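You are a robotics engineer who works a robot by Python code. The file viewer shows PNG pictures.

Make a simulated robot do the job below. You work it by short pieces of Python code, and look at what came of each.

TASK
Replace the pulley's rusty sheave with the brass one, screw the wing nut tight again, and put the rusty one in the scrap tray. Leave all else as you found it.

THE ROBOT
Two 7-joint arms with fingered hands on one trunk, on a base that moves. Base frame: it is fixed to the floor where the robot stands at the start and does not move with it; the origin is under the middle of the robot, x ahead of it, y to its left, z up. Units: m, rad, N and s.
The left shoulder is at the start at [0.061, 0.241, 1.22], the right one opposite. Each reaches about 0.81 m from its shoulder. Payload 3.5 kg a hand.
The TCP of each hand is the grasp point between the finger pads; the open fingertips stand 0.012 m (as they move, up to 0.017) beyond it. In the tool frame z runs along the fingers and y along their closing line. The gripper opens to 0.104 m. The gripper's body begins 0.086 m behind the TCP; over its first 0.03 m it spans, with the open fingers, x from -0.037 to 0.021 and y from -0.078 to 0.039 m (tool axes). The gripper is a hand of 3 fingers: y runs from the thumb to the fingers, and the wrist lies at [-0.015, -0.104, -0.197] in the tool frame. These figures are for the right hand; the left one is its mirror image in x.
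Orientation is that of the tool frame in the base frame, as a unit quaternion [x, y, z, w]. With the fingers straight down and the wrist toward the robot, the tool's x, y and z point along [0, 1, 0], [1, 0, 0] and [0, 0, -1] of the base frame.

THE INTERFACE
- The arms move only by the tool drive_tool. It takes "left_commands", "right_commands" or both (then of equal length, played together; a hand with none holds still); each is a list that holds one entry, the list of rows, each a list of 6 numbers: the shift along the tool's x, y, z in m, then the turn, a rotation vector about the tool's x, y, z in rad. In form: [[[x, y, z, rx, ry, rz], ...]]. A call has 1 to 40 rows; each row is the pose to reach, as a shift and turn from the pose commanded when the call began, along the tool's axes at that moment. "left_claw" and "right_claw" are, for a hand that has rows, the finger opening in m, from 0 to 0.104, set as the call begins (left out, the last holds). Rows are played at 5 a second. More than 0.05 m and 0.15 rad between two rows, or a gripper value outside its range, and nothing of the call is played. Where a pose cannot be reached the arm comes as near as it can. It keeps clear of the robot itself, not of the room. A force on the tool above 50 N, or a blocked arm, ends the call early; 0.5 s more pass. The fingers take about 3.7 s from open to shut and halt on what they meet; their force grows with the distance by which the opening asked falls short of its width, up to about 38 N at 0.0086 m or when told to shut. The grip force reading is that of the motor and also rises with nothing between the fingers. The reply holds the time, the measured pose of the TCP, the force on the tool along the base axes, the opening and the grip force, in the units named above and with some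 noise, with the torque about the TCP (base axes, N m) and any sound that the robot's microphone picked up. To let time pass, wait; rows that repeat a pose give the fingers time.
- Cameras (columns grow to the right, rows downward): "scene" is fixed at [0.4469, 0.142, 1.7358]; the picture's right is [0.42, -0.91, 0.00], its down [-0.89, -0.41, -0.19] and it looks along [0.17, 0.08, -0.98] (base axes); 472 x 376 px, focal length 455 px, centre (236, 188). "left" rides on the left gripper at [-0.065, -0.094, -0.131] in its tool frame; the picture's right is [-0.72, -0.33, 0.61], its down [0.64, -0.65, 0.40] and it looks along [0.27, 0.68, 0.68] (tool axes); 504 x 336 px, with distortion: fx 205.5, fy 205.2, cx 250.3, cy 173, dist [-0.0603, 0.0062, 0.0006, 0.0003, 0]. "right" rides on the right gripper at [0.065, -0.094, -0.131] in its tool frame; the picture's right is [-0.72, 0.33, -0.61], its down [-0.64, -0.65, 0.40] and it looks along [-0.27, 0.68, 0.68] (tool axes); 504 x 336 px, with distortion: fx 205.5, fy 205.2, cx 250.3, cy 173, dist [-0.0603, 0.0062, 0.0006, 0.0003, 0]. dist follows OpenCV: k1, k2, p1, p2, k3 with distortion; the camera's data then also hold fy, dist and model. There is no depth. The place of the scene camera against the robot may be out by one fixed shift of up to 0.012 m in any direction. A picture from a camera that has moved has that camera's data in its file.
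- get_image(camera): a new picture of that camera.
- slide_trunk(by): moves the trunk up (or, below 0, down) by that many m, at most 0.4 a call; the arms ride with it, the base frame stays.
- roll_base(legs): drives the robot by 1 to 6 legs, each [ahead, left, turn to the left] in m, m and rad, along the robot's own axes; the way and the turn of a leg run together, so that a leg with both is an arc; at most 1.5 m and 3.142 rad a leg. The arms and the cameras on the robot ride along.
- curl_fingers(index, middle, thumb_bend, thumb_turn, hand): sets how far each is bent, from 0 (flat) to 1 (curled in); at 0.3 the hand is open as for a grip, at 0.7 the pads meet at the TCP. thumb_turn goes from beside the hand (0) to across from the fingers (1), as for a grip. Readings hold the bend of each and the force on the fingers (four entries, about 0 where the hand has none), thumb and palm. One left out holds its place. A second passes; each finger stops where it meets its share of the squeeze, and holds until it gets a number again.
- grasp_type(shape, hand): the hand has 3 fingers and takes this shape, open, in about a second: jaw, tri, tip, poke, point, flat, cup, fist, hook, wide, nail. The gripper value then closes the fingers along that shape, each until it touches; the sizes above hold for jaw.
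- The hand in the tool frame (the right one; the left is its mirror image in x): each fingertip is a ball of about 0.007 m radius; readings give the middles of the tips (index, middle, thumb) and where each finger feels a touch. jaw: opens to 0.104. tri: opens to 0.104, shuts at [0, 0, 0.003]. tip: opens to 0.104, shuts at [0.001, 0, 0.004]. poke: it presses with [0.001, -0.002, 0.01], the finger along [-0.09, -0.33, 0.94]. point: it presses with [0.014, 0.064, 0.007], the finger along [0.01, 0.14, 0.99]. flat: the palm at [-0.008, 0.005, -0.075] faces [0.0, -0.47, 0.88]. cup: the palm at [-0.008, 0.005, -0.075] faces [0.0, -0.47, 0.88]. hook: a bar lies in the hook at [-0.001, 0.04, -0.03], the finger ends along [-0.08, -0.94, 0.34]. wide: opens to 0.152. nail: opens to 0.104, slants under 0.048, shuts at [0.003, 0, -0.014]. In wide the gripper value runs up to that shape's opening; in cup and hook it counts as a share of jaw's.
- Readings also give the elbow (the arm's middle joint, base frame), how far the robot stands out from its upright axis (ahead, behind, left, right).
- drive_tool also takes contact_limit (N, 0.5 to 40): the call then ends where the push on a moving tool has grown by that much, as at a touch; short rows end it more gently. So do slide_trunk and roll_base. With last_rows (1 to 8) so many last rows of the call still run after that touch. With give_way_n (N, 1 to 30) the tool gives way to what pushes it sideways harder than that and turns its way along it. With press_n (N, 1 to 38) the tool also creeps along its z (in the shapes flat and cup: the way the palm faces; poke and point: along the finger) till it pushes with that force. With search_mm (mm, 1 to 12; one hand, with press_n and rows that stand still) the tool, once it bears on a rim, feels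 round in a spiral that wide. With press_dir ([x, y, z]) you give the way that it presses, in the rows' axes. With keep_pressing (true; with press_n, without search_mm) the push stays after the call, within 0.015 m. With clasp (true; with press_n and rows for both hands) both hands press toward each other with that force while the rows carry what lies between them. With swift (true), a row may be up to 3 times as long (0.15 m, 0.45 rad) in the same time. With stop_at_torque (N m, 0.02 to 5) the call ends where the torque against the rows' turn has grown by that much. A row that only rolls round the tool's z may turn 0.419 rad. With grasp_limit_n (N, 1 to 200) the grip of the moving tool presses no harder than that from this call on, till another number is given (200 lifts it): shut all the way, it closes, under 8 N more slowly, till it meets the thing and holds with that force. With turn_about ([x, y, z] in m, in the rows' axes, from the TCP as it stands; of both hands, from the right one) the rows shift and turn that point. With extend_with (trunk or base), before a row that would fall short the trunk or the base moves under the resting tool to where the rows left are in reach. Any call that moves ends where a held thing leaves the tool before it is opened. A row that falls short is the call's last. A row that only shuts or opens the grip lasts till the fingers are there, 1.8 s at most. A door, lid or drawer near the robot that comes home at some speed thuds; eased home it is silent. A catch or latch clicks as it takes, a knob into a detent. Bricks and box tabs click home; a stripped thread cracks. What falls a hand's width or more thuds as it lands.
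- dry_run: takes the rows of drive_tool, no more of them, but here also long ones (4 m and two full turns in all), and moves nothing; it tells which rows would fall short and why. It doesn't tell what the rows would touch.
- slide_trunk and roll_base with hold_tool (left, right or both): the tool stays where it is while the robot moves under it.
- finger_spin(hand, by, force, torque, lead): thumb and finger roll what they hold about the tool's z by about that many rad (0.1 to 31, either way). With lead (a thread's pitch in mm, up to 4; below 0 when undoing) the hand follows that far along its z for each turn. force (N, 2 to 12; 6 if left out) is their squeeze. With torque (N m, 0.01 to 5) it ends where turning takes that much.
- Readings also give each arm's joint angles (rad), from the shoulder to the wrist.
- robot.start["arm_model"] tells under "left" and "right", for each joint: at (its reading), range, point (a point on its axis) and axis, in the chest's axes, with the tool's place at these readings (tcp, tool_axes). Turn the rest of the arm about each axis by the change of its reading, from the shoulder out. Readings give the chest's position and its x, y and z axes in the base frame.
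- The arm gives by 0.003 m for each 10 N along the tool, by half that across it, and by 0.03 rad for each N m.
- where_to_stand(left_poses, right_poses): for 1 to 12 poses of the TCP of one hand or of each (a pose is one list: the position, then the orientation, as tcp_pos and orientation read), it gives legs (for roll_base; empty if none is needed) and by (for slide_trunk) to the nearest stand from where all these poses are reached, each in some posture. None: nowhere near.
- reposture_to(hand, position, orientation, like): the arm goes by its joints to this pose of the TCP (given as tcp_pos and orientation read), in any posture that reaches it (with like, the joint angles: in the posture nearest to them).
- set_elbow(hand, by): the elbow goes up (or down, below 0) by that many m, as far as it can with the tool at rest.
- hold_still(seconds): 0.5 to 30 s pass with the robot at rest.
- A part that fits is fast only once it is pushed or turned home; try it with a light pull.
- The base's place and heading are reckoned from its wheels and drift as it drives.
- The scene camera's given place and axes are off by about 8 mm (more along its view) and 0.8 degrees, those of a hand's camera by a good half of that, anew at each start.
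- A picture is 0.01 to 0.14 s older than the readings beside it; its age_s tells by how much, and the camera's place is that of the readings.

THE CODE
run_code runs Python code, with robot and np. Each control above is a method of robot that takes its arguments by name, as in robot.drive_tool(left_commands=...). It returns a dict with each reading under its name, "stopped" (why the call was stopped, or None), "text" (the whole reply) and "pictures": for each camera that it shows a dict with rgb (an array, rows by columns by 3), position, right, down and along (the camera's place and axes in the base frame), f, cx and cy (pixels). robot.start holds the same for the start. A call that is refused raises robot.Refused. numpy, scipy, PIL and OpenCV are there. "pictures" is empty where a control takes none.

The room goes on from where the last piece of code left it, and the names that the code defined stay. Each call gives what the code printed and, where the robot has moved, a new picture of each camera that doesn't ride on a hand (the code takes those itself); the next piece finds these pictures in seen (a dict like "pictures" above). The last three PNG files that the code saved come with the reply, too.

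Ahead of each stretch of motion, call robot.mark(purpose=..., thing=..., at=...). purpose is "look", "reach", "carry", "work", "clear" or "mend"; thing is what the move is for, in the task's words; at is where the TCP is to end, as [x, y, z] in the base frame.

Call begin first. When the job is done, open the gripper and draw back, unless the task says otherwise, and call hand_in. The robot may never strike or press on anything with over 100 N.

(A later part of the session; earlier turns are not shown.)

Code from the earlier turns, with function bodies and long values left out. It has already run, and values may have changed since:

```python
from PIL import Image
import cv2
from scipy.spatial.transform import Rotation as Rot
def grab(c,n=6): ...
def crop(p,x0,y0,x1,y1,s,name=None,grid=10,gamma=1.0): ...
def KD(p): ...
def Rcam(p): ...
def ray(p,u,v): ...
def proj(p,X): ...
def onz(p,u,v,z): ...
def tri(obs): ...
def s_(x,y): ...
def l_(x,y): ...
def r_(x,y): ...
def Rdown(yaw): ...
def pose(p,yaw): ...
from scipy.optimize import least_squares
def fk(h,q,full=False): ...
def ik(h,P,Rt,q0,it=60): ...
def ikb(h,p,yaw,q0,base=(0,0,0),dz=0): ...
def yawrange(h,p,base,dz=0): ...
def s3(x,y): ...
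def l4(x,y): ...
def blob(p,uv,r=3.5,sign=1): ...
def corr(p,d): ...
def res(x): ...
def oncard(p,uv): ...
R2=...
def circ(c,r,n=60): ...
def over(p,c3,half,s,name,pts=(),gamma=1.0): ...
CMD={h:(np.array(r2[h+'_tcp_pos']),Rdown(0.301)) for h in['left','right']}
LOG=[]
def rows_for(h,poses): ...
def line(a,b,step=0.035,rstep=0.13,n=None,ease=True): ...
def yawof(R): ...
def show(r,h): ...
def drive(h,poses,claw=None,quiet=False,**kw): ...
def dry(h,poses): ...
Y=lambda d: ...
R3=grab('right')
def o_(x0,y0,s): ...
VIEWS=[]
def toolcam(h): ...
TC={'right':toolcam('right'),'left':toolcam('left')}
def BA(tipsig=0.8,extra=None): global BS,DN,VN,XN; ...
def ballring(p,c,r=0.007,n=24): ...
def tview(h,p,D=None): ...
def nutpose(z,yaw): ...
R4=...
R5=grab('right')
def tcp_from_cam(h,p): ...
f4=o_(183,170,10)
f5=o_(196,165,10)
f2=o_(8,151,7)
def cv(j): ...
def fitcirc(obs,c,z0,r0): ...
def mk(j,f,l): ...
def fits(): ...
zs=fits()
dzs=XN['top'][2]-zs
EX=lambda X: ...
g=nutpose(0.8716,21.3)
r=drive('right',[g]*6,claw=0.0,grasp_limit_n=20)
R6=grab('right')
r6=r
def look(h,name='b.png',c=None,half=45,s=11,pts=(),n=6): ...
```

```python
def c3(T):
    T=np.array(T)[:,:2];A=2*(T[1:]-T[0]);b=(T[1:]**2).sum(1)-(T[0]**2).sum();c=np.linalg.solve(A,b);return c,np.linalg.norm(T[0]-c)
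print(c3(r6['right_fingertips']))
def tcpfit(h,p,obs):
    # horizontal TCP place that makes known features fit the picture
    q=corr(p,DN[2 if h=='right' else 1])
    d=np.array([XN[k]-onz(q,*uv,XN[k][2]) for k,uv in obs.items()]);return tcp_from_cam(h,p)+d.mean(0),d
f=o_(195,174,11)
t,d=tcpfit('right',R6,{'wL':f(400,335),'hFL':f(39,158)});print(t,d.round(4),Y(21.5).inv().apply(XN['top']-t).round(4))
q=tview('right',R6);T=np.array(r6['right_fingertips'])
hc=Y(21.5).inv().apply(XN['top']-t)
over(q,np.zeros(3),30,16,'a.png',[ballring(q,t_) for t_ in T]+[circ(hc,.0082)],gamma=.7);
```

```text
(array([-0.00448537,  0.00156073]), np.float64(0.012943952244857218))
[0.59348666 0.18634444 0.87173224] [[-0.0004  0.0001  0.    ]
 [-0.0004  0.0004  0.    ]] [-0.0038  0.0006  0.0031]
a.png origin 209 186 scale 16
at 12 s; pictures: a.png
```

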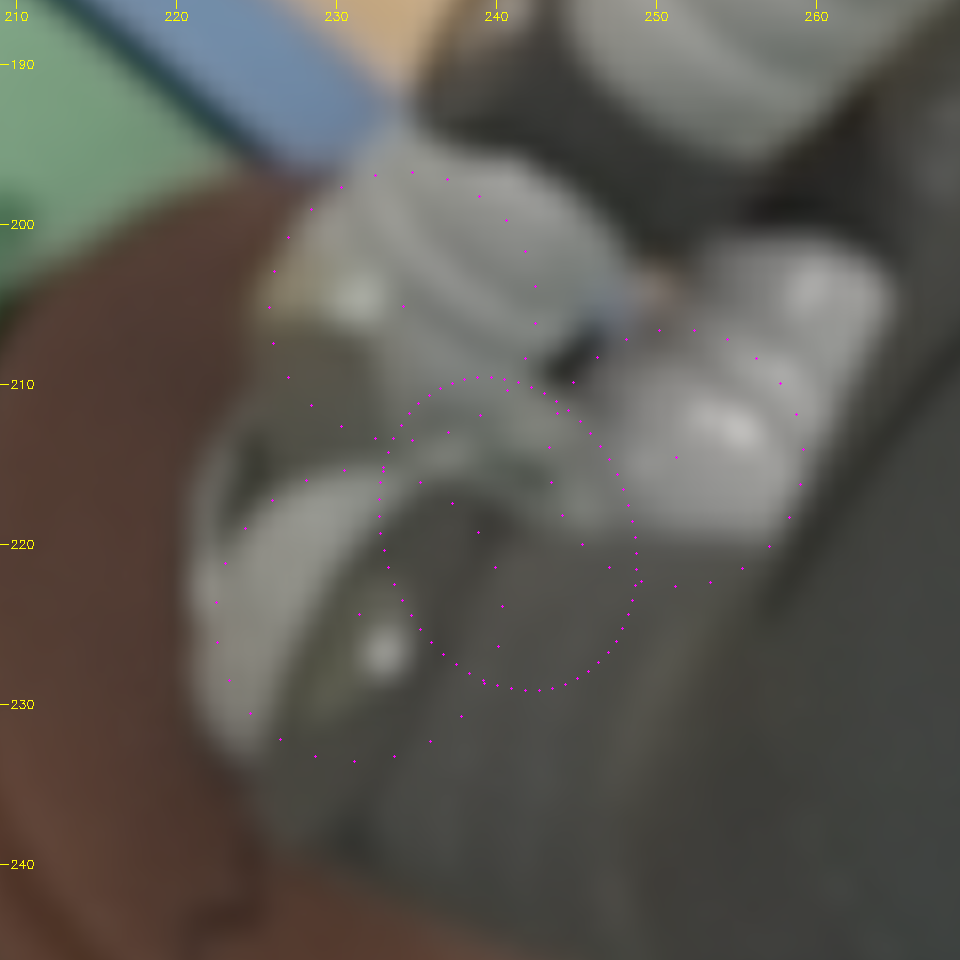

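```python
p,R=CMD['right']
NC=(p+R.apply([-0.0040,0.0009,0]))[:2]   # stud axis in the right hand's command frame
ZG=p[2];HUB=np.array([-0.0014,0.0006,0]);print(NC,ZG)
def nutpose(z,yaw): R=Y(yaw);return (np.r_[NC,z]-R.apply(HUB),R)
def brief(r,h='right'):
    R=Rot.from_quat(r[h+'_orientation']);c,rad=c3(r[h+'_fingertips'])
    print('t',r['t'],r['stopped'],'yaw %.1f'%yawof(R),'d',((np.array(r[h+'_tcp_pos'])-CMD[h][0])*1000).round(1),'z',r[h+'_tcp_pos'][2],'F',r.get(h+'_mean force',r[h+'_contact_force']),'M',r[h+'_moment'],'gap',r[h+'_finger_gap'],'ff',[r[h+'_finger forces'][i] for i in(0,1,4)],'c',(c*1000).round(1),'r %.1f'%(rad*1000),'tips',(np.array(r[h+'_fingertips'])*1000).round(1).tolist(),[l for l in r['text'].split('\n') if 'sound' in l or 'heard' in l])
g=nutpose(ZG,21.3)
r=drive('right',[g]*2,claw=0.018,quiet=True);brief(r)
r=drive('right',[g]*2,claw=0.0,grasp_limit_n=28,quiet=True);brief(r)
c,rad=c3(r['right_fingertips'])
if abs(c[0]+.0014)<.002 and r['right_grip_force']>15:
    robot.mark(purpose='work',thing='wing nut',at=[0.595,0.183,0.871])
    for y0,y1 in[(21.3,33),(33,45)]:
        r=drive('right',[nutpose(ZG,y) for y in np.linspace(y0,y1,4)[1:]],quiet=True,stop_at_torque=0.9);brief(r)
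        if r['stopped']:break
look('right');
```

```text
[0.59609918 0.18098192] 0.8725
t 13.2 None yaw 21.2 d [-0.3 -0.1 -2.3] z 0.8702 F [-0.5, 2.1, 0.5] M [-0.02, 0.01, -0.04] gap 0.0148 ff [1.3, 0.1, 0.7] c [-3.1  2.1] r 15.0 tips [[6.8, 13.4, 4.9], [-11.2, 14.8, 4.3], [1.8, -12.1, 1.9]] []
t 14.9 None yaw 21.0 d [ 1.1 -1.4  1.4] z 0.8739 F [0.95, 0.06, 1.02] M [0.0, -0.03, -0.02] gap 0.0085 ff [25.0, 11.7, 24.5] c [-0.7  3.1] r 9.5 tips [[8.1, 6.6, 1.7], [-9.7, 6.3, 3.3], [2.4, -5.9, -0.8]] []
t 15.8 None yaw 32.6 d [ 1.9 -0.2  3.2] z 0.8757 F [3.8, 0.0, 7.1] M [0.18, -0.08, -0.04] gap 0.0037 ff [34.6, 20.5, 21.7] c [-2.8  0.8] r 9.5 tips [[5.2, 5.9, 3.3], [-11.3, 4.9, 3.9], [3.6, -6.2, 0.8]] []
t 16.7 None yaw 44.5 d [ 2.8 -0.8  3.4] z 0.8759 F [4.6, -1.6, 6.9] M [0.13, -0.04, -0.15] gap 0.0034 ff [28.9, 16.4, 21.8] c [-1.9  0.3] r 9.4 tips [[4.6, 7.1, 2.5], [-10.3, 4.4, 2.8], [5.4, -5.7, 1.5]] []
b.png origin 186 172 scale 11
at 17 s; pictures: scene, b.png
```

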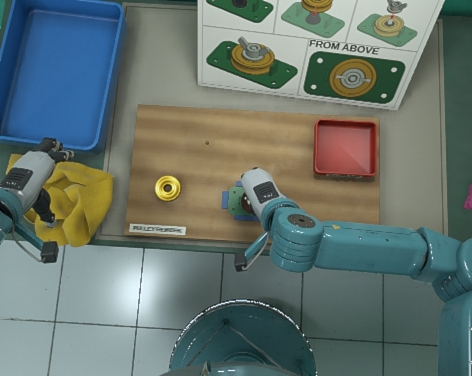

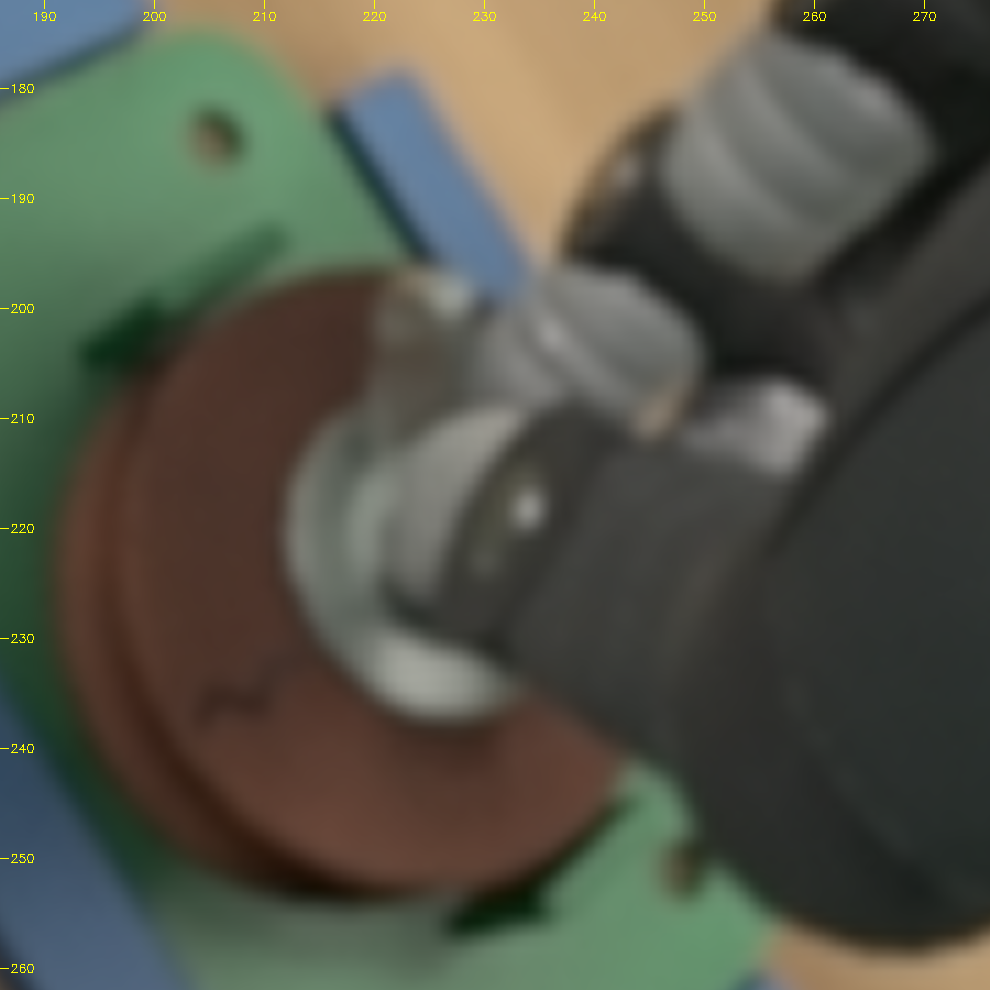

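```python
R7=grab('right');f=o_(186,172,11)
t,d=tcpfit('right',R7,{'hFL':f(212,142),'hNR':f(683,873)});print(t,d.round(4),Y(44.5).inv().apply(XN['top']-t).round(4))
q=corr(R7,DN[2]);w=onz(q,*f(447,292),XN['wL'][2])+d.mean(0)-XN['top'];print(w,np.degrees(np.arctan2(w[1],w[0]))-90)
print(LOG[-1]['text'])
def topview(q,c,z,half=0.04,n=500,gamma=.8):
    g=np.linspace(half,-half,n);X,Yy=np.meshgrid(g,g,indexing='ij')
    W=np.stack([c[0]+X,c[1]+Yy,0*X+z],-1)
    uv=proj(q,W.reshape(-1,3)).reshape(n,n,2).astype(np.float32)
    return (255*(np.clip(cv2.remap(q['rgb'].astype(np.float32),uv[...,0],uv[...,1],cv2.INTER_CUBIC),0,255)/255)**gamma).astype(np.uint8)
Image.fromarray(np.hstack([topview(cv(7),XN['top'],.876),topview(q,XN['top']-d.mean(0),.876)])).save('a.png')
```

```text
[0.5811271  0.17666947 0.87675969] [[ 0.0001  0.0012  0.    ]
 [-0.0324 -0.0109  0.    ]] [-0.0055  0.0146  0.0081]
[-0.02156027  0.00965655  0.00750718] 65.87303707110655
t: 16.7
left_tcp_pos: [0.4588, 0.4801, 0.989]
left_orientation: [0.594, 0.805, 0.001, 0.0]
left_contact_force: [0.3, 1.1, -0.7]
left_moment: [0.0, 0.0, -0.04]
left_finger_gap: 0.1036
left_grip_force: 0.0
left_shape: jaw
left_bend: [0.3, 0.3, 0.3, 0.97]
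left_finger forces: [0.0, 0.0, 0.0, 0.0, 0.1, 0.0]
left_fingertips: [[-0.0059, 0.0586, 0.0027], [0.011, 0.0582, 0.0044], [-0.0001, -0.0591, 0.0022]]
left_joint angles: [0.246, 1.199, 0.354, 2.368, 1.169, -1.613, 0.618]
left_elbow: [0.1264, 0.5411, 1.0384]
right_tcp_pos: [0.5975, 0.1807, 0.8759]
right_orientation: [0.387, 0.922, 0.006, 0.0]
right_contact_force: [4.6, -1.6, 6.9]
right_moment: [0.13, -0.04, -0.15]
right_finger_gap: 0.0034
right_grip_force: 27.7
right_shape: jaw
right_bend: [0.7, 0.71, 0.67, 1.0]
right_finger forces: [28.9, 16.4, 0.0, 0.0, 21.8, 0.0]
right_fingertips: [[0.0046, 0.0071, 0.0025], [-0.0103, 0.0044, 0.0028], [0.0054, -0.0057, 0.0015]]
right_touch: [[0.0033, 0.0071, 0.0087], [-0.0067, 0.0019, 0.0103], [-0.0003, -0.0077, 0.0089]]
right_joint angles: [1.347, 0.274, -1.391, 1.974, 0.637, -1.489, 1.119]
right_elbow: [0.6021, -0.1695, 1.0252]
right joints allow a turn about the tool's z of: [2.094, -3.142]
trunk travel left (down, up): [-0.236, 0.518]
robot x, y, heading: [0.172, 0.002, 0.3]
stands out: [0.51, 0.24, 0.6, 0.353]
chest position: [0.2333, 0.0222, 1.1425]
chest axes: [[0.9388, 0.2909, -0.1847], [-0.2959, 0.9552, 0.0005], [0.1765, 0.0542, 0.9828]]
at 17 s; pictures: a.png
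```

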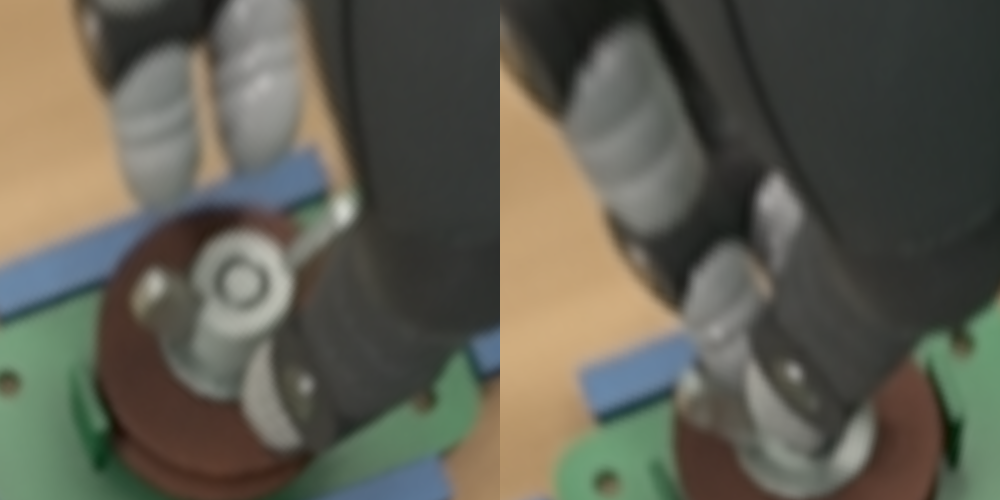

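```python
def npose(z,yaw,hub): R=Y(yaw);return (np.r_[NC,z]-R.apply([hub[0],hub[1],0]),R)
HW=np.array([0.0027,-0.0005])
robot.mark(purpose='mend',thing='wing nut',at=[0.597,0.181,0.874])
r=drive('right',[npose(0.877,y,HUB) for y in(45,46,48)]+[npose(0.8765,52,[0.0005,0]),npose(0.8755,57,HW),npose(0.875,62,HW)],claw=0.020,quiet=True);brief(r)
robot.mark(purpose='work',thing='wing nut',at=[0.597,0.181,0.874])
look('right','a.png')
r=drive('right',[npose(0.875,y,HW) for y in(67,71,73)],quiet=True);brief(r);print(r.get('right_touch'))
look('right');
```

```text
t 18.3 None yaw 62.1 d [-0.2  0.4 -2.2] z 0.8728 F [0.5, 0.2, 0.0] M [0.02, 0.0, 0.0] gap 0.0196 ff [0.1, 0.0, 0.0] c [-2.5  0. ] r 19.0 tips [[6.2, 16.9, 3.5], [-10.4, 17.3, 3.3], [0.0, -18.8, 3.1]] []
a.png origin 188 168 scale 11
t 19.2 None yaw 73.0 d [ 1.3 -0.2 -0.2] z 0.8748 F [-0.3, -0.8, 0.3] M [0.0, 0.01, 0.01] gap 0.0195 ff [0.3, 0.1, 0.2] c [-2.5  0. ] r 19.0 tips [[6.2, 16.9, 3.5], [-10.4, 17.3, 3.3], [0.0, -18.8, 3.1]] []
[[0.0111, 0.0133, 0.0043], None, None]
b.png origin 188 169 scale 11
at 19 s; pictures: scene, a.png, b.png
```

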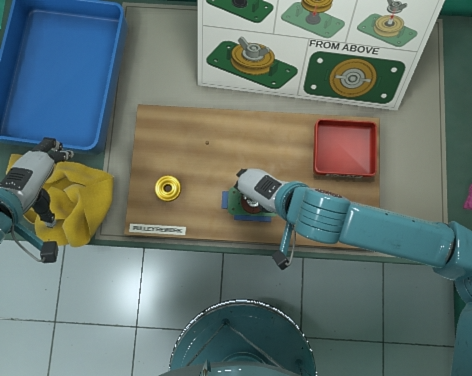

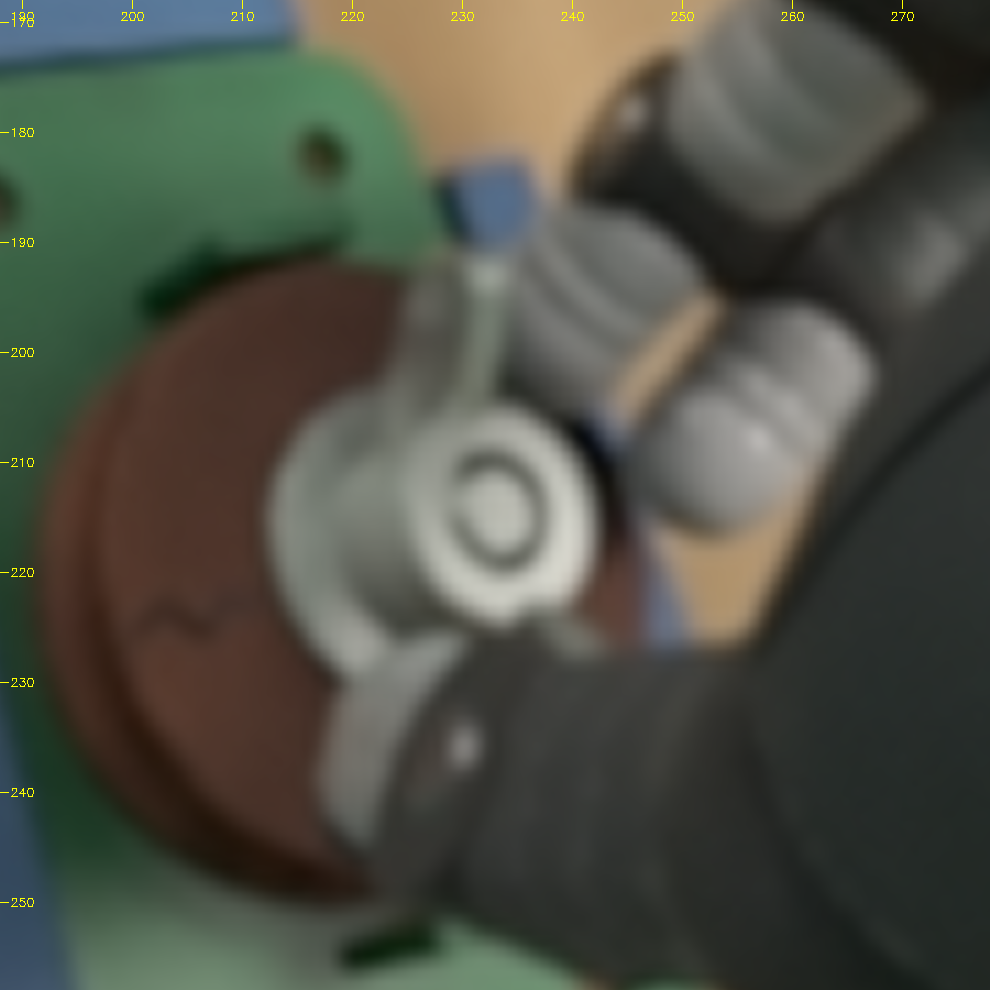

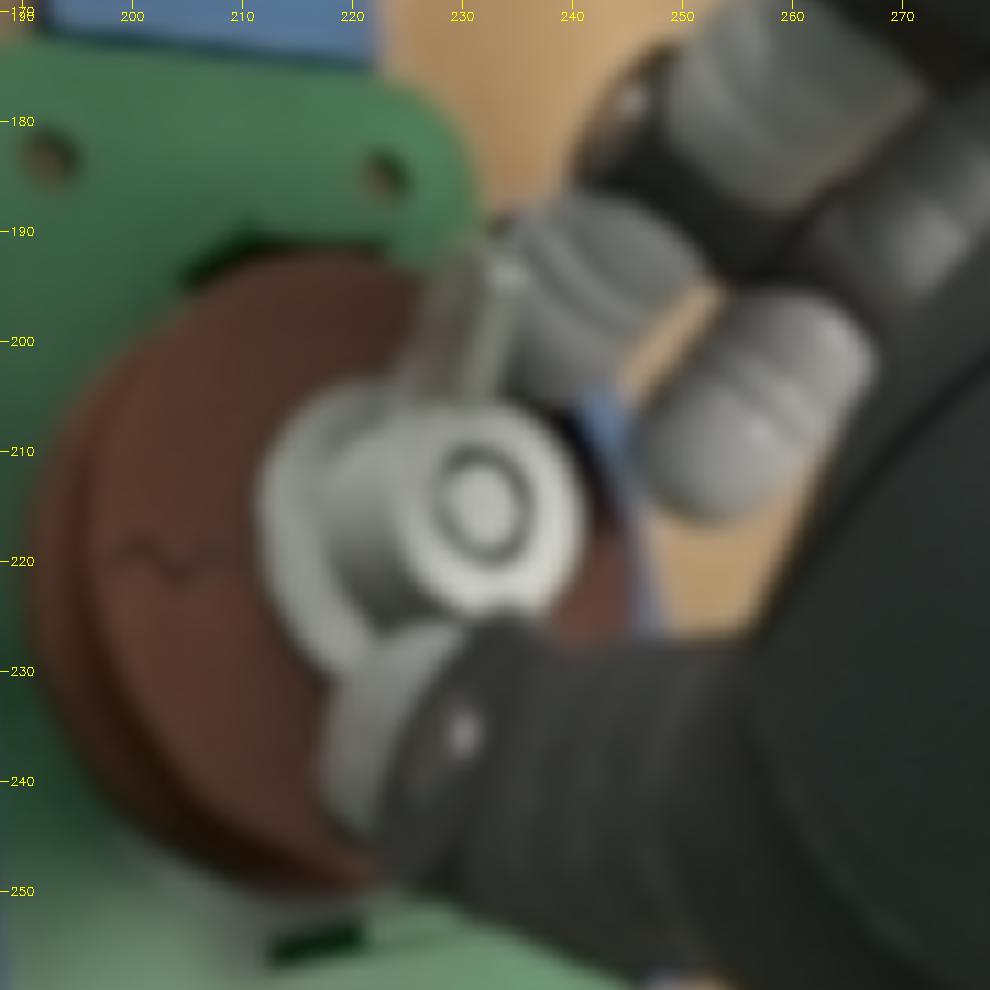

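```python
R8=grab('right');y=73;peak=0
for i in range(7):
    r=drive('right',[npose(0.875,y+d,HW) for d in(2.5,5)],quiet=True);y+=5;brief(r)
    m=-r['right_moment'][2];Fv=np.array(r['right_contact_force'])
    if r['stopped'] or np.linalg.norm(Fv)>7 or m>0.6 or (peak>0.1 and m<0.6*peak): break
    peak=max(peak,m)
print(r.get('right_touch'))
R9=look('right');
```

```text
t 20.1 None yaw 77.8 d [-0.2 -0.4 -0.7] z 0.8743 F [1.7, -0.7, 0.6] M [-0.04, 0.01, -0.1] gap 0.0191 ff [2.1, 0.0, 1.3] c [-2.5  0. ] r 19.0 tips [[6.2, 16.9, 3.5], [-10.4, 17.3, 3.3], [0.8, -18.7, 3.4]] []
t 21.0 None yaw 82.9 d [ 0.4 -0.5 -1.3] z 0.8737 F [2.4, 1.2, 0.5] M [0.02, -0.01, -0.15] gap 0.0224 ff [5.8, 0.0, 3.0] c [-1.4  0.3] r 19.2 tips [[4.8, 18.5, 4.4], [-10.4, 17.3, 3.3], [1.3, -18.7, 2.8]] []
t 21.9 None yaw 87.4 d [ 1.   0.  -1.6] z 0.8734 F [3.3, 0.6, 1.2] M [0.01, -0.06, -0.25] gap 0.0186 ff [8.7, 0.1, 5.5] c [0.2 1.9] r 17.2 tips [[4.8, 18.5, 4.4], [-11.2, 14.8, 3.5], [5.0, -14.6, 2.2]] []
t 22.8 None yaw 92.2 d [ 1.5  0.2 -1.4] z 0.8736 F [3.3, 1.8, 1.1] M [0.03, -0.06, -0.32] gap 0.0198 ff [11.5, 0.1, 7.3] c [0.1 0.9] r 18.8 tips [[5.1, 19.0, 3.9], [-11.1, 16.0, 4.2], [6.6, -16.7, 2.9]] []
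t 23.5 None yaw 97.1 d [ 2.2 -0.2 -1.4] z 0.8736 F [4.4, 0.2, 2.2] M [-0.03, -0.04, -0.36] gap 0.0197 ff [12.3, 0.0, 8.2] c [-1.   0.8] r 18.2 tips [[3.7, 18.4, 4.5], [-11.1, 16.0, 4.2], [6.7, -15.6, 3.8]] []
t 24.2 None yaw 102.3 d [ 2.5  0.1 -1.2] z 0.8738 F [3.9, 1.3, 1.0] M [-0.01, -0.01, -0.35] gap 0.0195 ff [11.0, 0.0, 7.0] c [-0.8  1. ] r 18.2 tips [[5.2, 18.2, 5.3], [-11.1, 16.0, 4.2], [6.7, -15.6, 3.8]] []
t 25.1 None yaw 107.6 d [ 0.1 -1.5 -1.5] z 0.8735 F [1.7, 0.8, -0.1] M [0.0, -0.03, -0.04] gap 0.0191 ff [2.3, 0.1, 0.3] c [-1.7  0.8] r 17.9 tips [[5.9, 17.0, 4.3], [-11.1, 16.0, 4.2], [0.9, -16.9, 3.7]] []
[[0.0103, 0.0129, 0.0046], None, None]
b.png origin 188 170 scale 11
at 25 s; pictures: scene, b.png
```

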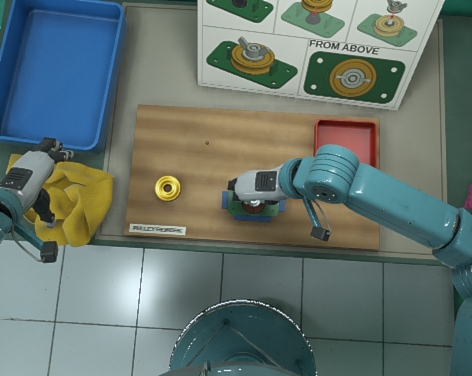

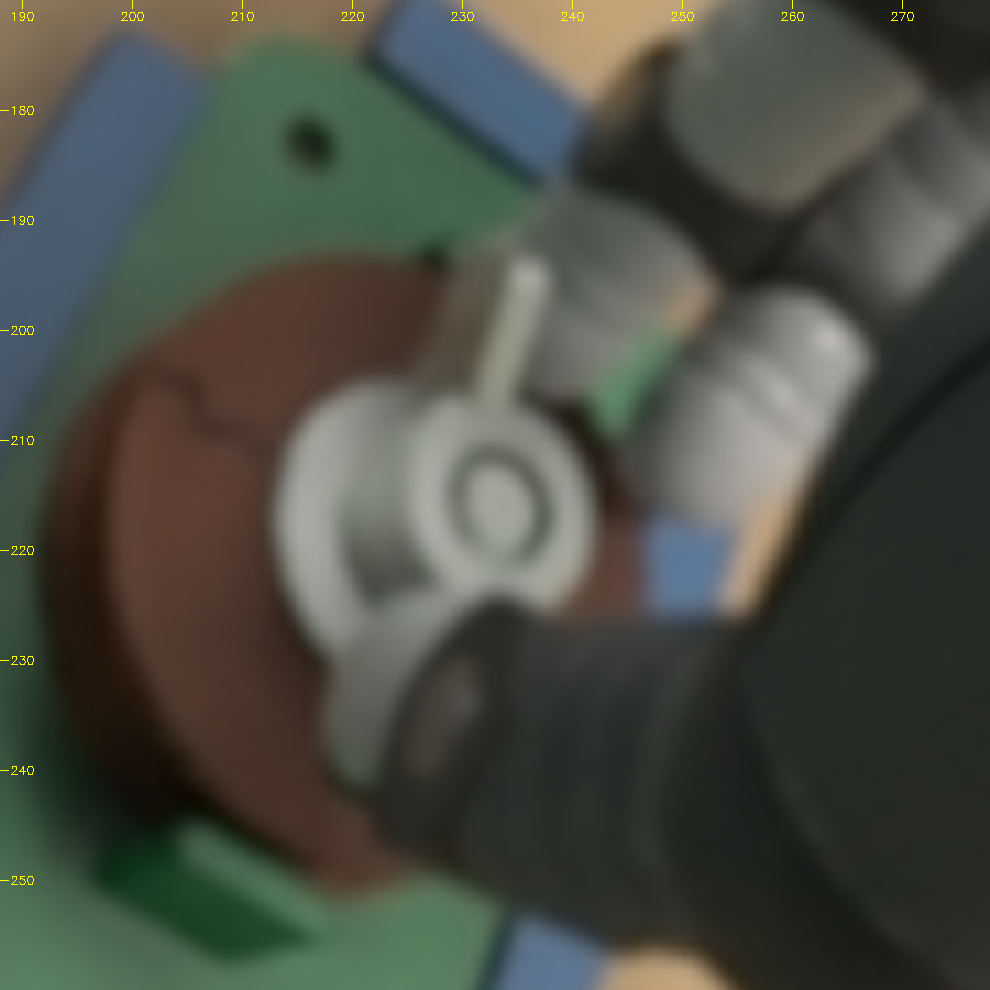

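```python
r=robot.curl_fingers(middle=0.12,thumb_bend=0.35,hand='right');show(r,'right');print(r['right_bend'])
TI=np.array(r['right_fingertips'][0]);print(TI)
def cpose(phi,rho,z,yaw):
    R=Y(yaw);a=np.radians(phi);return (np.r_[NC+rho*np.array([np.cos(a),np.sin(a)]),z]-R.apply([TI[0],TI[1],0]),R)
T=np.array(r['right_fingertips'])
if np.linalg.norm(TI-[.006,.017,.004])<.003 and np.linalg.norm(T[1]-T[0])>.052 and np.linalg.norm(T[2]-T[0])>.052:
    TI=np.array([.0059,.0170,.004]);n=18
    PHI=118;P_=[cpose(PHI+30*(i+1),0.0195,0.875+min(1,(i+1)/4)*0.0025+0.0012*i/n,108-30*(i+1)/n) for i in range(n)]
    P_[-1]=cpose(PHI+30*n,0.0185,0.8787,78)
    r=drive('right',P_);PHI+=30*n
R10=look('right');r10=r
```

```text
r t 26.4 stop: None | pos [0.5983, 0.181, 0.8731] d [-0.2 -1.3 -1.9] yaw 107.7 tilt [-0.001  0.004] F [2.2, 1.5, 0.1] M [0.0, -0.03, -0.07] gap 0.0547 grip 1.4 ff [2.8, 0.0, 0.0, 0.1, 0.0, 0.0] tips [[0.0055, 0.0166, 0.0041], [-0.0103, 0.0786, -0.0001], [-0.0056, -0.0513, 0.0035]] {'left_mean force': [-0.08, -0.14, 0.05], 'right_mean force': [1.47, 2.0, 0.28], 'right_touch': [[0.0105, 0.013, 0.0043], None, None]}
[0.63, 0.19, 0.35, 1.0]
[0.0055 0.0166 0.0041]
r t 30.5 stop: None | pos [0.6072, 0.1514, 0.8825] d [0.2 4.6 3.8] yaw 78.2 tilt [0.003 0.014] F [-0.7, 11.2, 4.5] M [0.23, 0.05, -0.02] gap 0.0724 grip 6.6 ff [13.4, 0.0, 0.0, 0.1, 0.0, 0.1] tips [[0.0089, 0.0344, 0.0058], [-0.0115, 0.089, -0.0048], [-0.0056, -0.0513, 0.0035]] {'right_touch': [[0.0091, 0.0292, 0.0079], None, None], "right joints allow a turn about the tool's z of": [2.618, -3.142]}
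b.png origin 184 135 scale 11
at 31 s; pictures: scene, b.png
```

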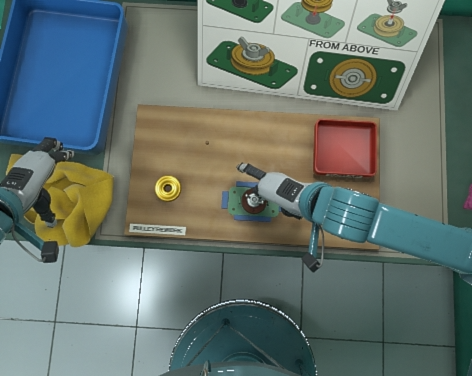

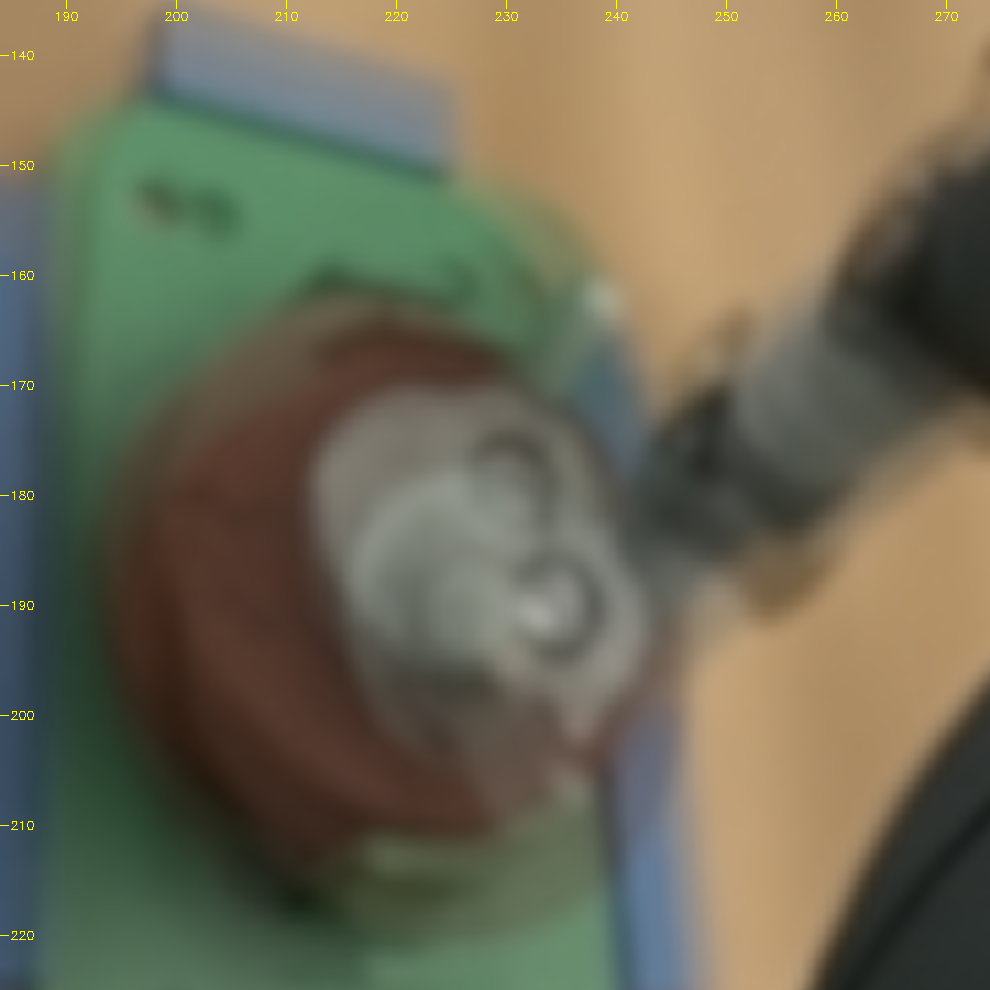

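```python
R10=look('right');crop(R10,0,0,504,336,2,'a.png',grid=20)
S=grab('scene');crop(S,210,160,310,240,9,'c.png');print(tcp_from_cam('right',R10),CMD['right'][0])
```

```text
b.png origin 187 132 scale 11
[0.60639737 0.14520192 0.87839641] [0.60702097 0.1467922  0.8787    ]
at 31 s; pictures: b.png, a.png, c.png
```

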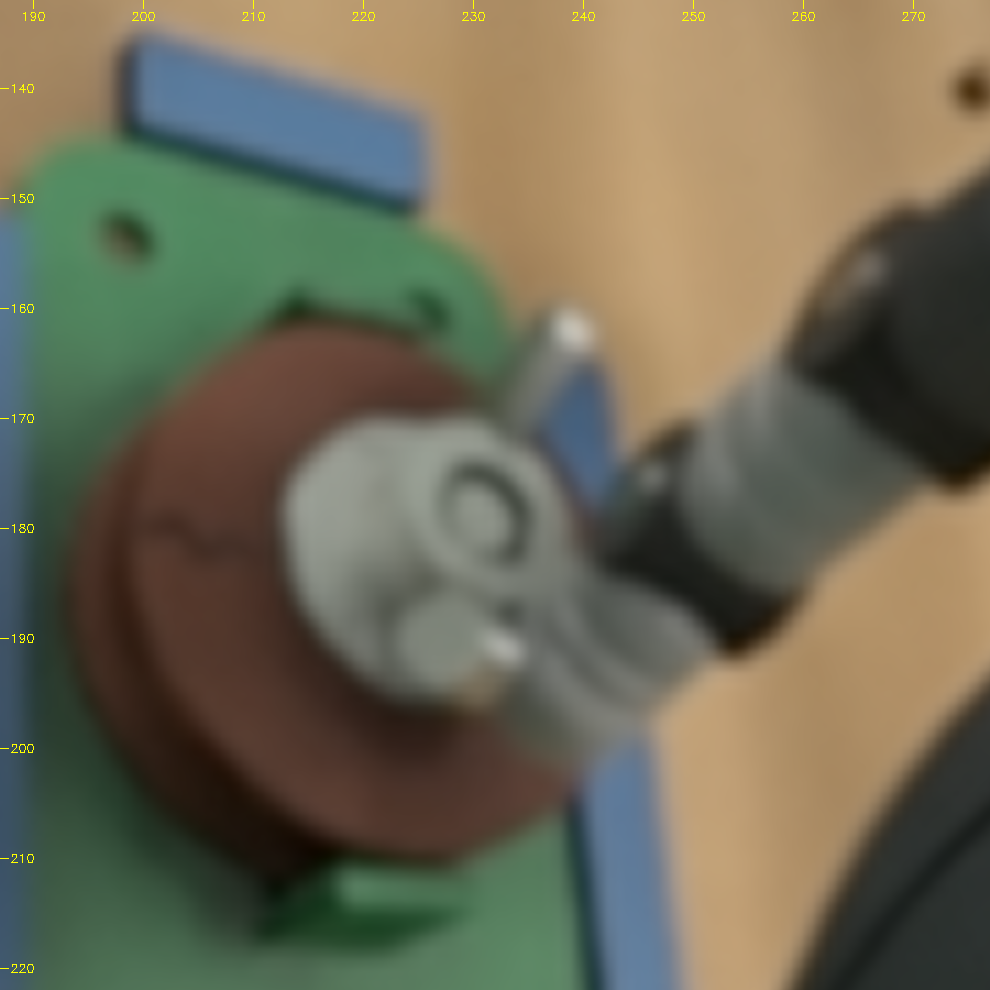

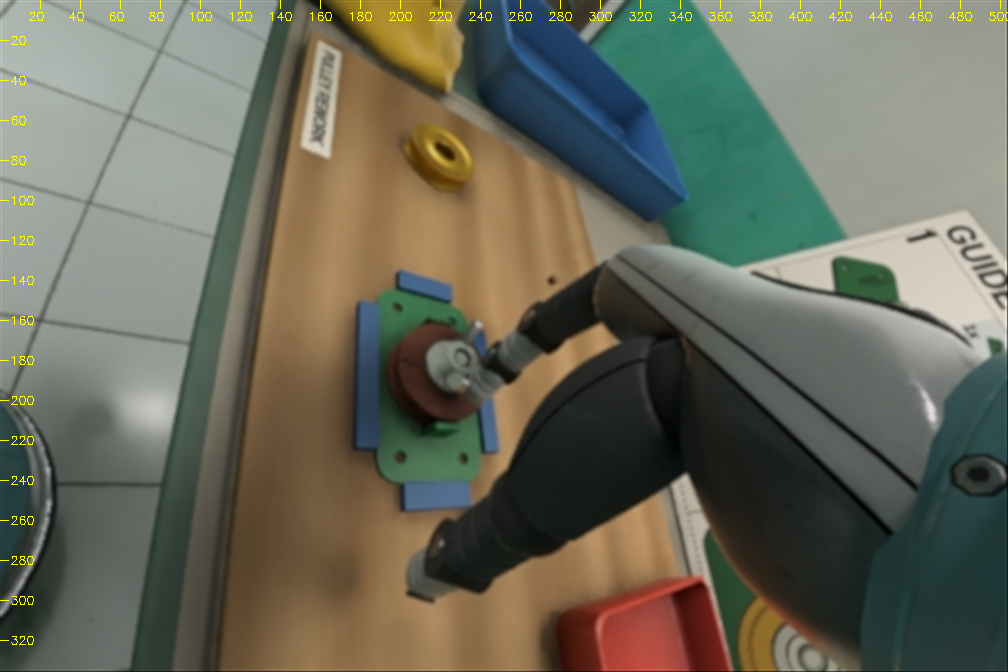

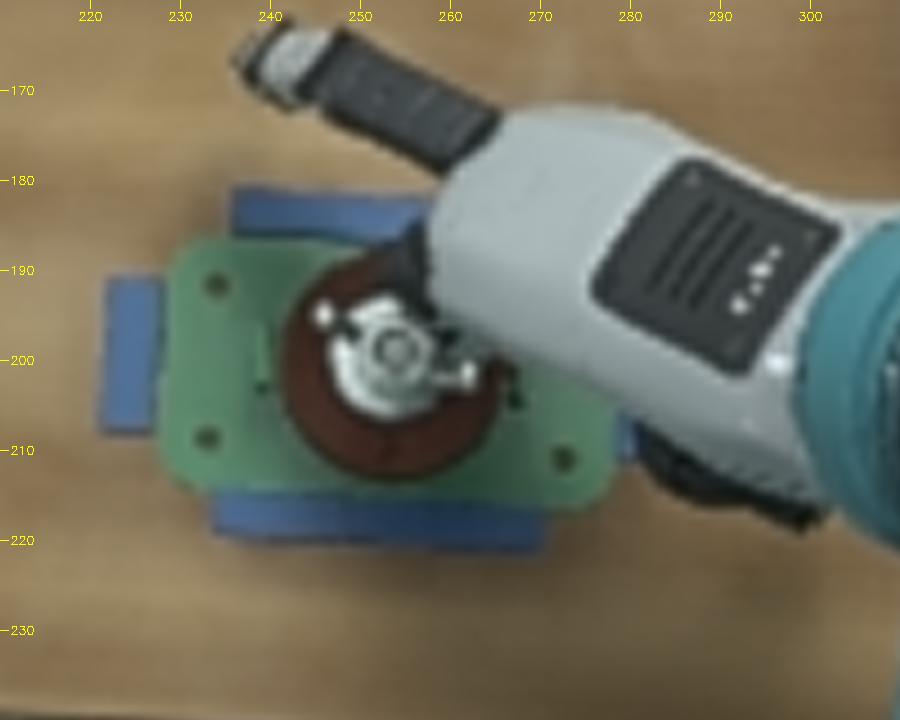

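```python
def reg(h,p,obs):
    q=corr(p,DN[2 if h=='right' else 1]);X=np.array([XN[k] for k in obs]);U=np.array(list(obs.values()))
    o=least_squares(lambda d:np.r_[((proj(corr(q,d),X)-U)/.4).ravel(),d/[.0015,.0015,.0015,.002,.002,.002]],np.zeros(6),loss='soft_l1',x_scale=.001)
    q2=corr(q,o.x);print('reg shift',((q2['position']-q['position'])*1000).round(1),'res',np.abs(proj(q2,X)-U).max().round(1));return q2
f=o_(187,132,11)
ob={'hNL':f(125,238),'hNR':blob(R10,(200,228.5),5,-1),'hFR':blob(R10,(231.5,228.5),4,-1),'knot':f(972,90),'bl_nl':f(135,30),'bl_fl':f(425,118)}
q=reg('right',R10,ob)
def wings(q,a,b):
    o=least_squares(lambda z:(onz(q,*a,z[0])+onz(q,*b,z[0]))[:2]/2-XN['top'][:2],[.877]);z=o.x[0];d=onz(q,*a,z)-onz(q,*b,z)
    print('wing z rise %.1f mm'%((z-XN['wL'][2])*1000),'res',o.fun.round(4),'span',np.linalg.norm(d).round(4),'angle',(np.degrees(np.arctan2(d[1],d[0])))%180-90)
wings(q,f(572,329),f(503,648))
o=least_squares(lambda z:onz(q,*f(483,513),z[0])[:2]-XN['top'][:2],[.87]);print(o.x-XN['top'][2],o.fun)
dry('right',[npose(.89,25,HW)]+[npose(.877,y,HW) for y in [25,70,120,170,120,70,20,-35,20,70,120,170]])
```

```text
reg shift [ 1.   2.2 -0.3] res 0.4
wing z rise 0.6 mm res [ 0.0003 -0.0002] span 0.0324 angle 2.5923555122904816
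[0.00026771] [-4.46157901e-05  2.70619723e-05]
every row is in reach
right fingertips at the last pose, as now bent (base frame): [[0.573, 0.18, 0.871], [0.51, 0.209, 0.881], [0.648, 0.18, 0.873]]
at 31 s; pictures: scene
```

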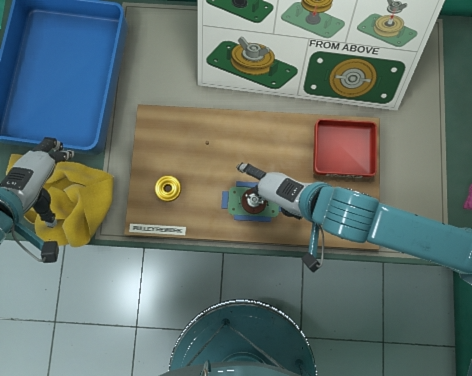

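```python
ZL=0.875;UP=0.016
robot.mark(purpose='mend',thing='wing nut',at=[0.597,0.180,0.875])
p,R=CMD['right'];a=(np.r_[p[:2],ZL+UP+.001],R)
P_=line(CMD['right'],a,n=2)+line(a,npose(ZL+UP,24,HW),n=8,ease=False)+[npose(ZL+UP*.6,22,HW),npose(ZL+UP*.2,26,HW),npose(ZL,34,HW)]
r=drive('right',P_,claw=0.019,quiet=True);brief(r)
if not r['stopped'] and max(r['right_finger forces'])<2:
    robot.mark(purpose='work',thing='wing nut',at=[0.597,0.180,0.875])
    r=drive('right',[npose(ZL,y,HW) for y in [44,56,70,85,100,115,130,145,158,167,170]],swift=True,quiet=True);brief(r)
R11=look('right');
```

```text
t 33.9 None yaw 34.1 d [-1.4 -0.5 -1.1] z 0.8739 F [-0.3, -0.3, -0.7] M [-0.01, 0.04, 0.02] gap 0.0207 ff [0.1, 0.1, 0.0] c [-2.7  1.1] r 18.1 tips [[6.2, 16.9, 3.8], [-11.2, 17.1, 3.1], [-0.1, -16.8, 2.6]] []
t 36.7 None yaw 169.9 d [ 0.9  1.  -1.1] z 0.8739 F [0.4, 1.1, 0.2] M [-0.01, 0.02, -0.04] gap 0.0211 ff [1.4, 0.0, 0.1] c [-2.   0.6] r 18.9 tips [[6.6, 17.4, 3.6], [-11.2, 17.1, 3.1], [-0.6, -18.2, 3.1]] []
b.png origin 190 171 scale 11
at 37 s; pictures: scene, b.png
```

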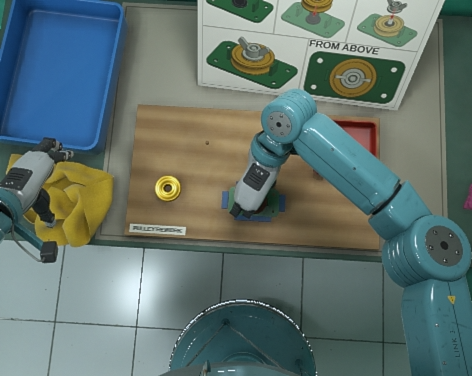

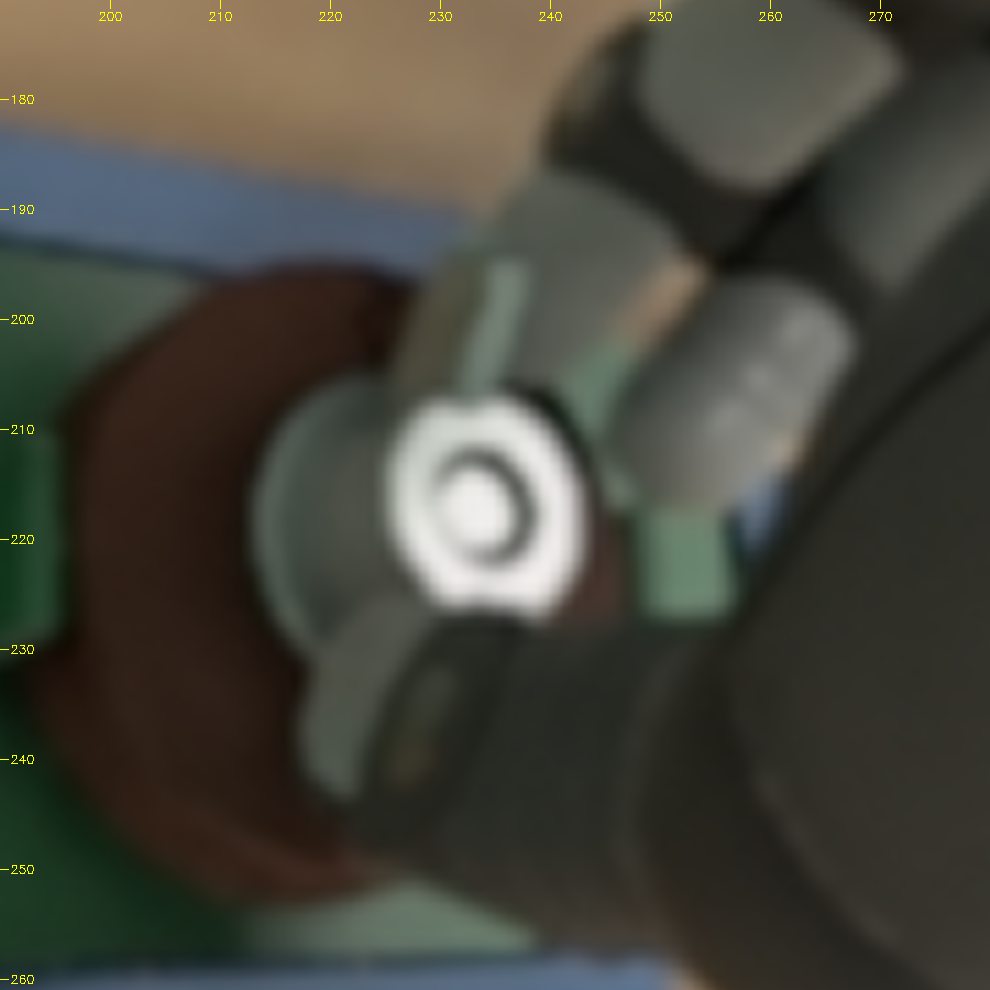

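```python
def cycle_off(z0,z1):
    back=[(166,.15),(155,.5),(138,.85),(118,1),(97,1),(76,1),(55,1),(34,1),(13,1),(-6,1),(-22,1),(-33,.8),(-37,.4),(-34,.1)]
    fw=[-25,-12,3,20,38,56,74,92,110,128,145,159,167,170]
    return [npose(z0+UP*u,y,HW) for y,u in back]+[npose(z0+(z1-z0)*max(0,y+10)/180,y,HW) for y in fw]
def hubz(p):
    q=corr(p,DN[2]);g=p['rgb'].min(2)[195:240,215:255]
    m=(g>0.5*(g.max()+90)).astype(np.uint8);cs,_=cv2.findContours(cv2.resize(m,None,fx=4,fy=4,interpolation=0),cv2.RETR_EXTERNAL,cv2.CHAIN_APPROX_NONE)
    e=cv2.fitEllipse(max(cs,key=cv2.contourArea));uv=(215+(e[0][0]-1.5)/4,195+(e[0][1]-1.5)/4)
    a=topview(corr(R11,DN[2]),XN['top'],0.843,.06,300,1).astype(np.float32);b=topview(q,XN['top'],0.843,.06,300,1).astype(np.float32)
    return uv,e[1],a,b,q
TURN=274;PITCH=0.00125;Z=0.8755;PICS=[R11]
for i in range(2):
    r=drive('right',cycle_off(Z,Z+PITCH/2),swift=True,quiet=True);Z+=PITCH/2;TURN+=180;brief(r)
    PICS.append(grab('right'))
    if r['stopped'] or max(r['right_finger forces'])>5: break
def strip(ps,name): Image.fromarray(np.hstack([crop(p,190,180,260,260,7,gamma=.7) for p in ps])).save(name)
strip(PICS[-3:],'b.png');crop(PICS[-1],0,0,504,336,2,'a.png',grid=20)
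for p in PICS:
    uv,ax,a,b,q=hubz(p);o=least_squares(lambda z:onz(q,*uv,z[0])[:2]-XN['top'][:2],[.87]);print(np.round(uv,1),np.round(ax),o.x.round(4),o.fun.round(4))
```

```text
t 42.7 None yaw 169.6 d [-0.3 -0.1 -0.5] z 0.8756 F [-0.5, 1.1, -1.3] M [0.02, -0.02, -0.01] gap 0.0202 ff [1.6, 0.0, 0.7] c [-3.5  0.2] r 18.6 tips [[5.9, 16.2, 4.4], [-11.2, 17.1, 3.1], [-0.6, -18.2, 3.1]] []
t 49.0 None yaw 170.3 d [-0.8 -0.2 -0.7] z 0.876 F [0.1, 0.5, -0.1] M [0.03, 0.01, -0.03] gap 0.0171 ff [1.5, 0.1, 1.1] c [-4.2 -0. ] r 18.5 tips [[5.3, 15.8, 4.1], [-11.2, 17.1, 3.1], [0.0, -18.0, 3.2]] []
[234.3 217.2] [63. 74.] [0.8669] [0.0004 0.0004]
[233.4 217.8] [64. 72.] [0.8692] [0.0002 0.0002]
[233.3 217.9] [61. 66.] [0.8678] [-0.0001 -0.0001]
at 49 s; pictures: scene, b.png, a.png
```

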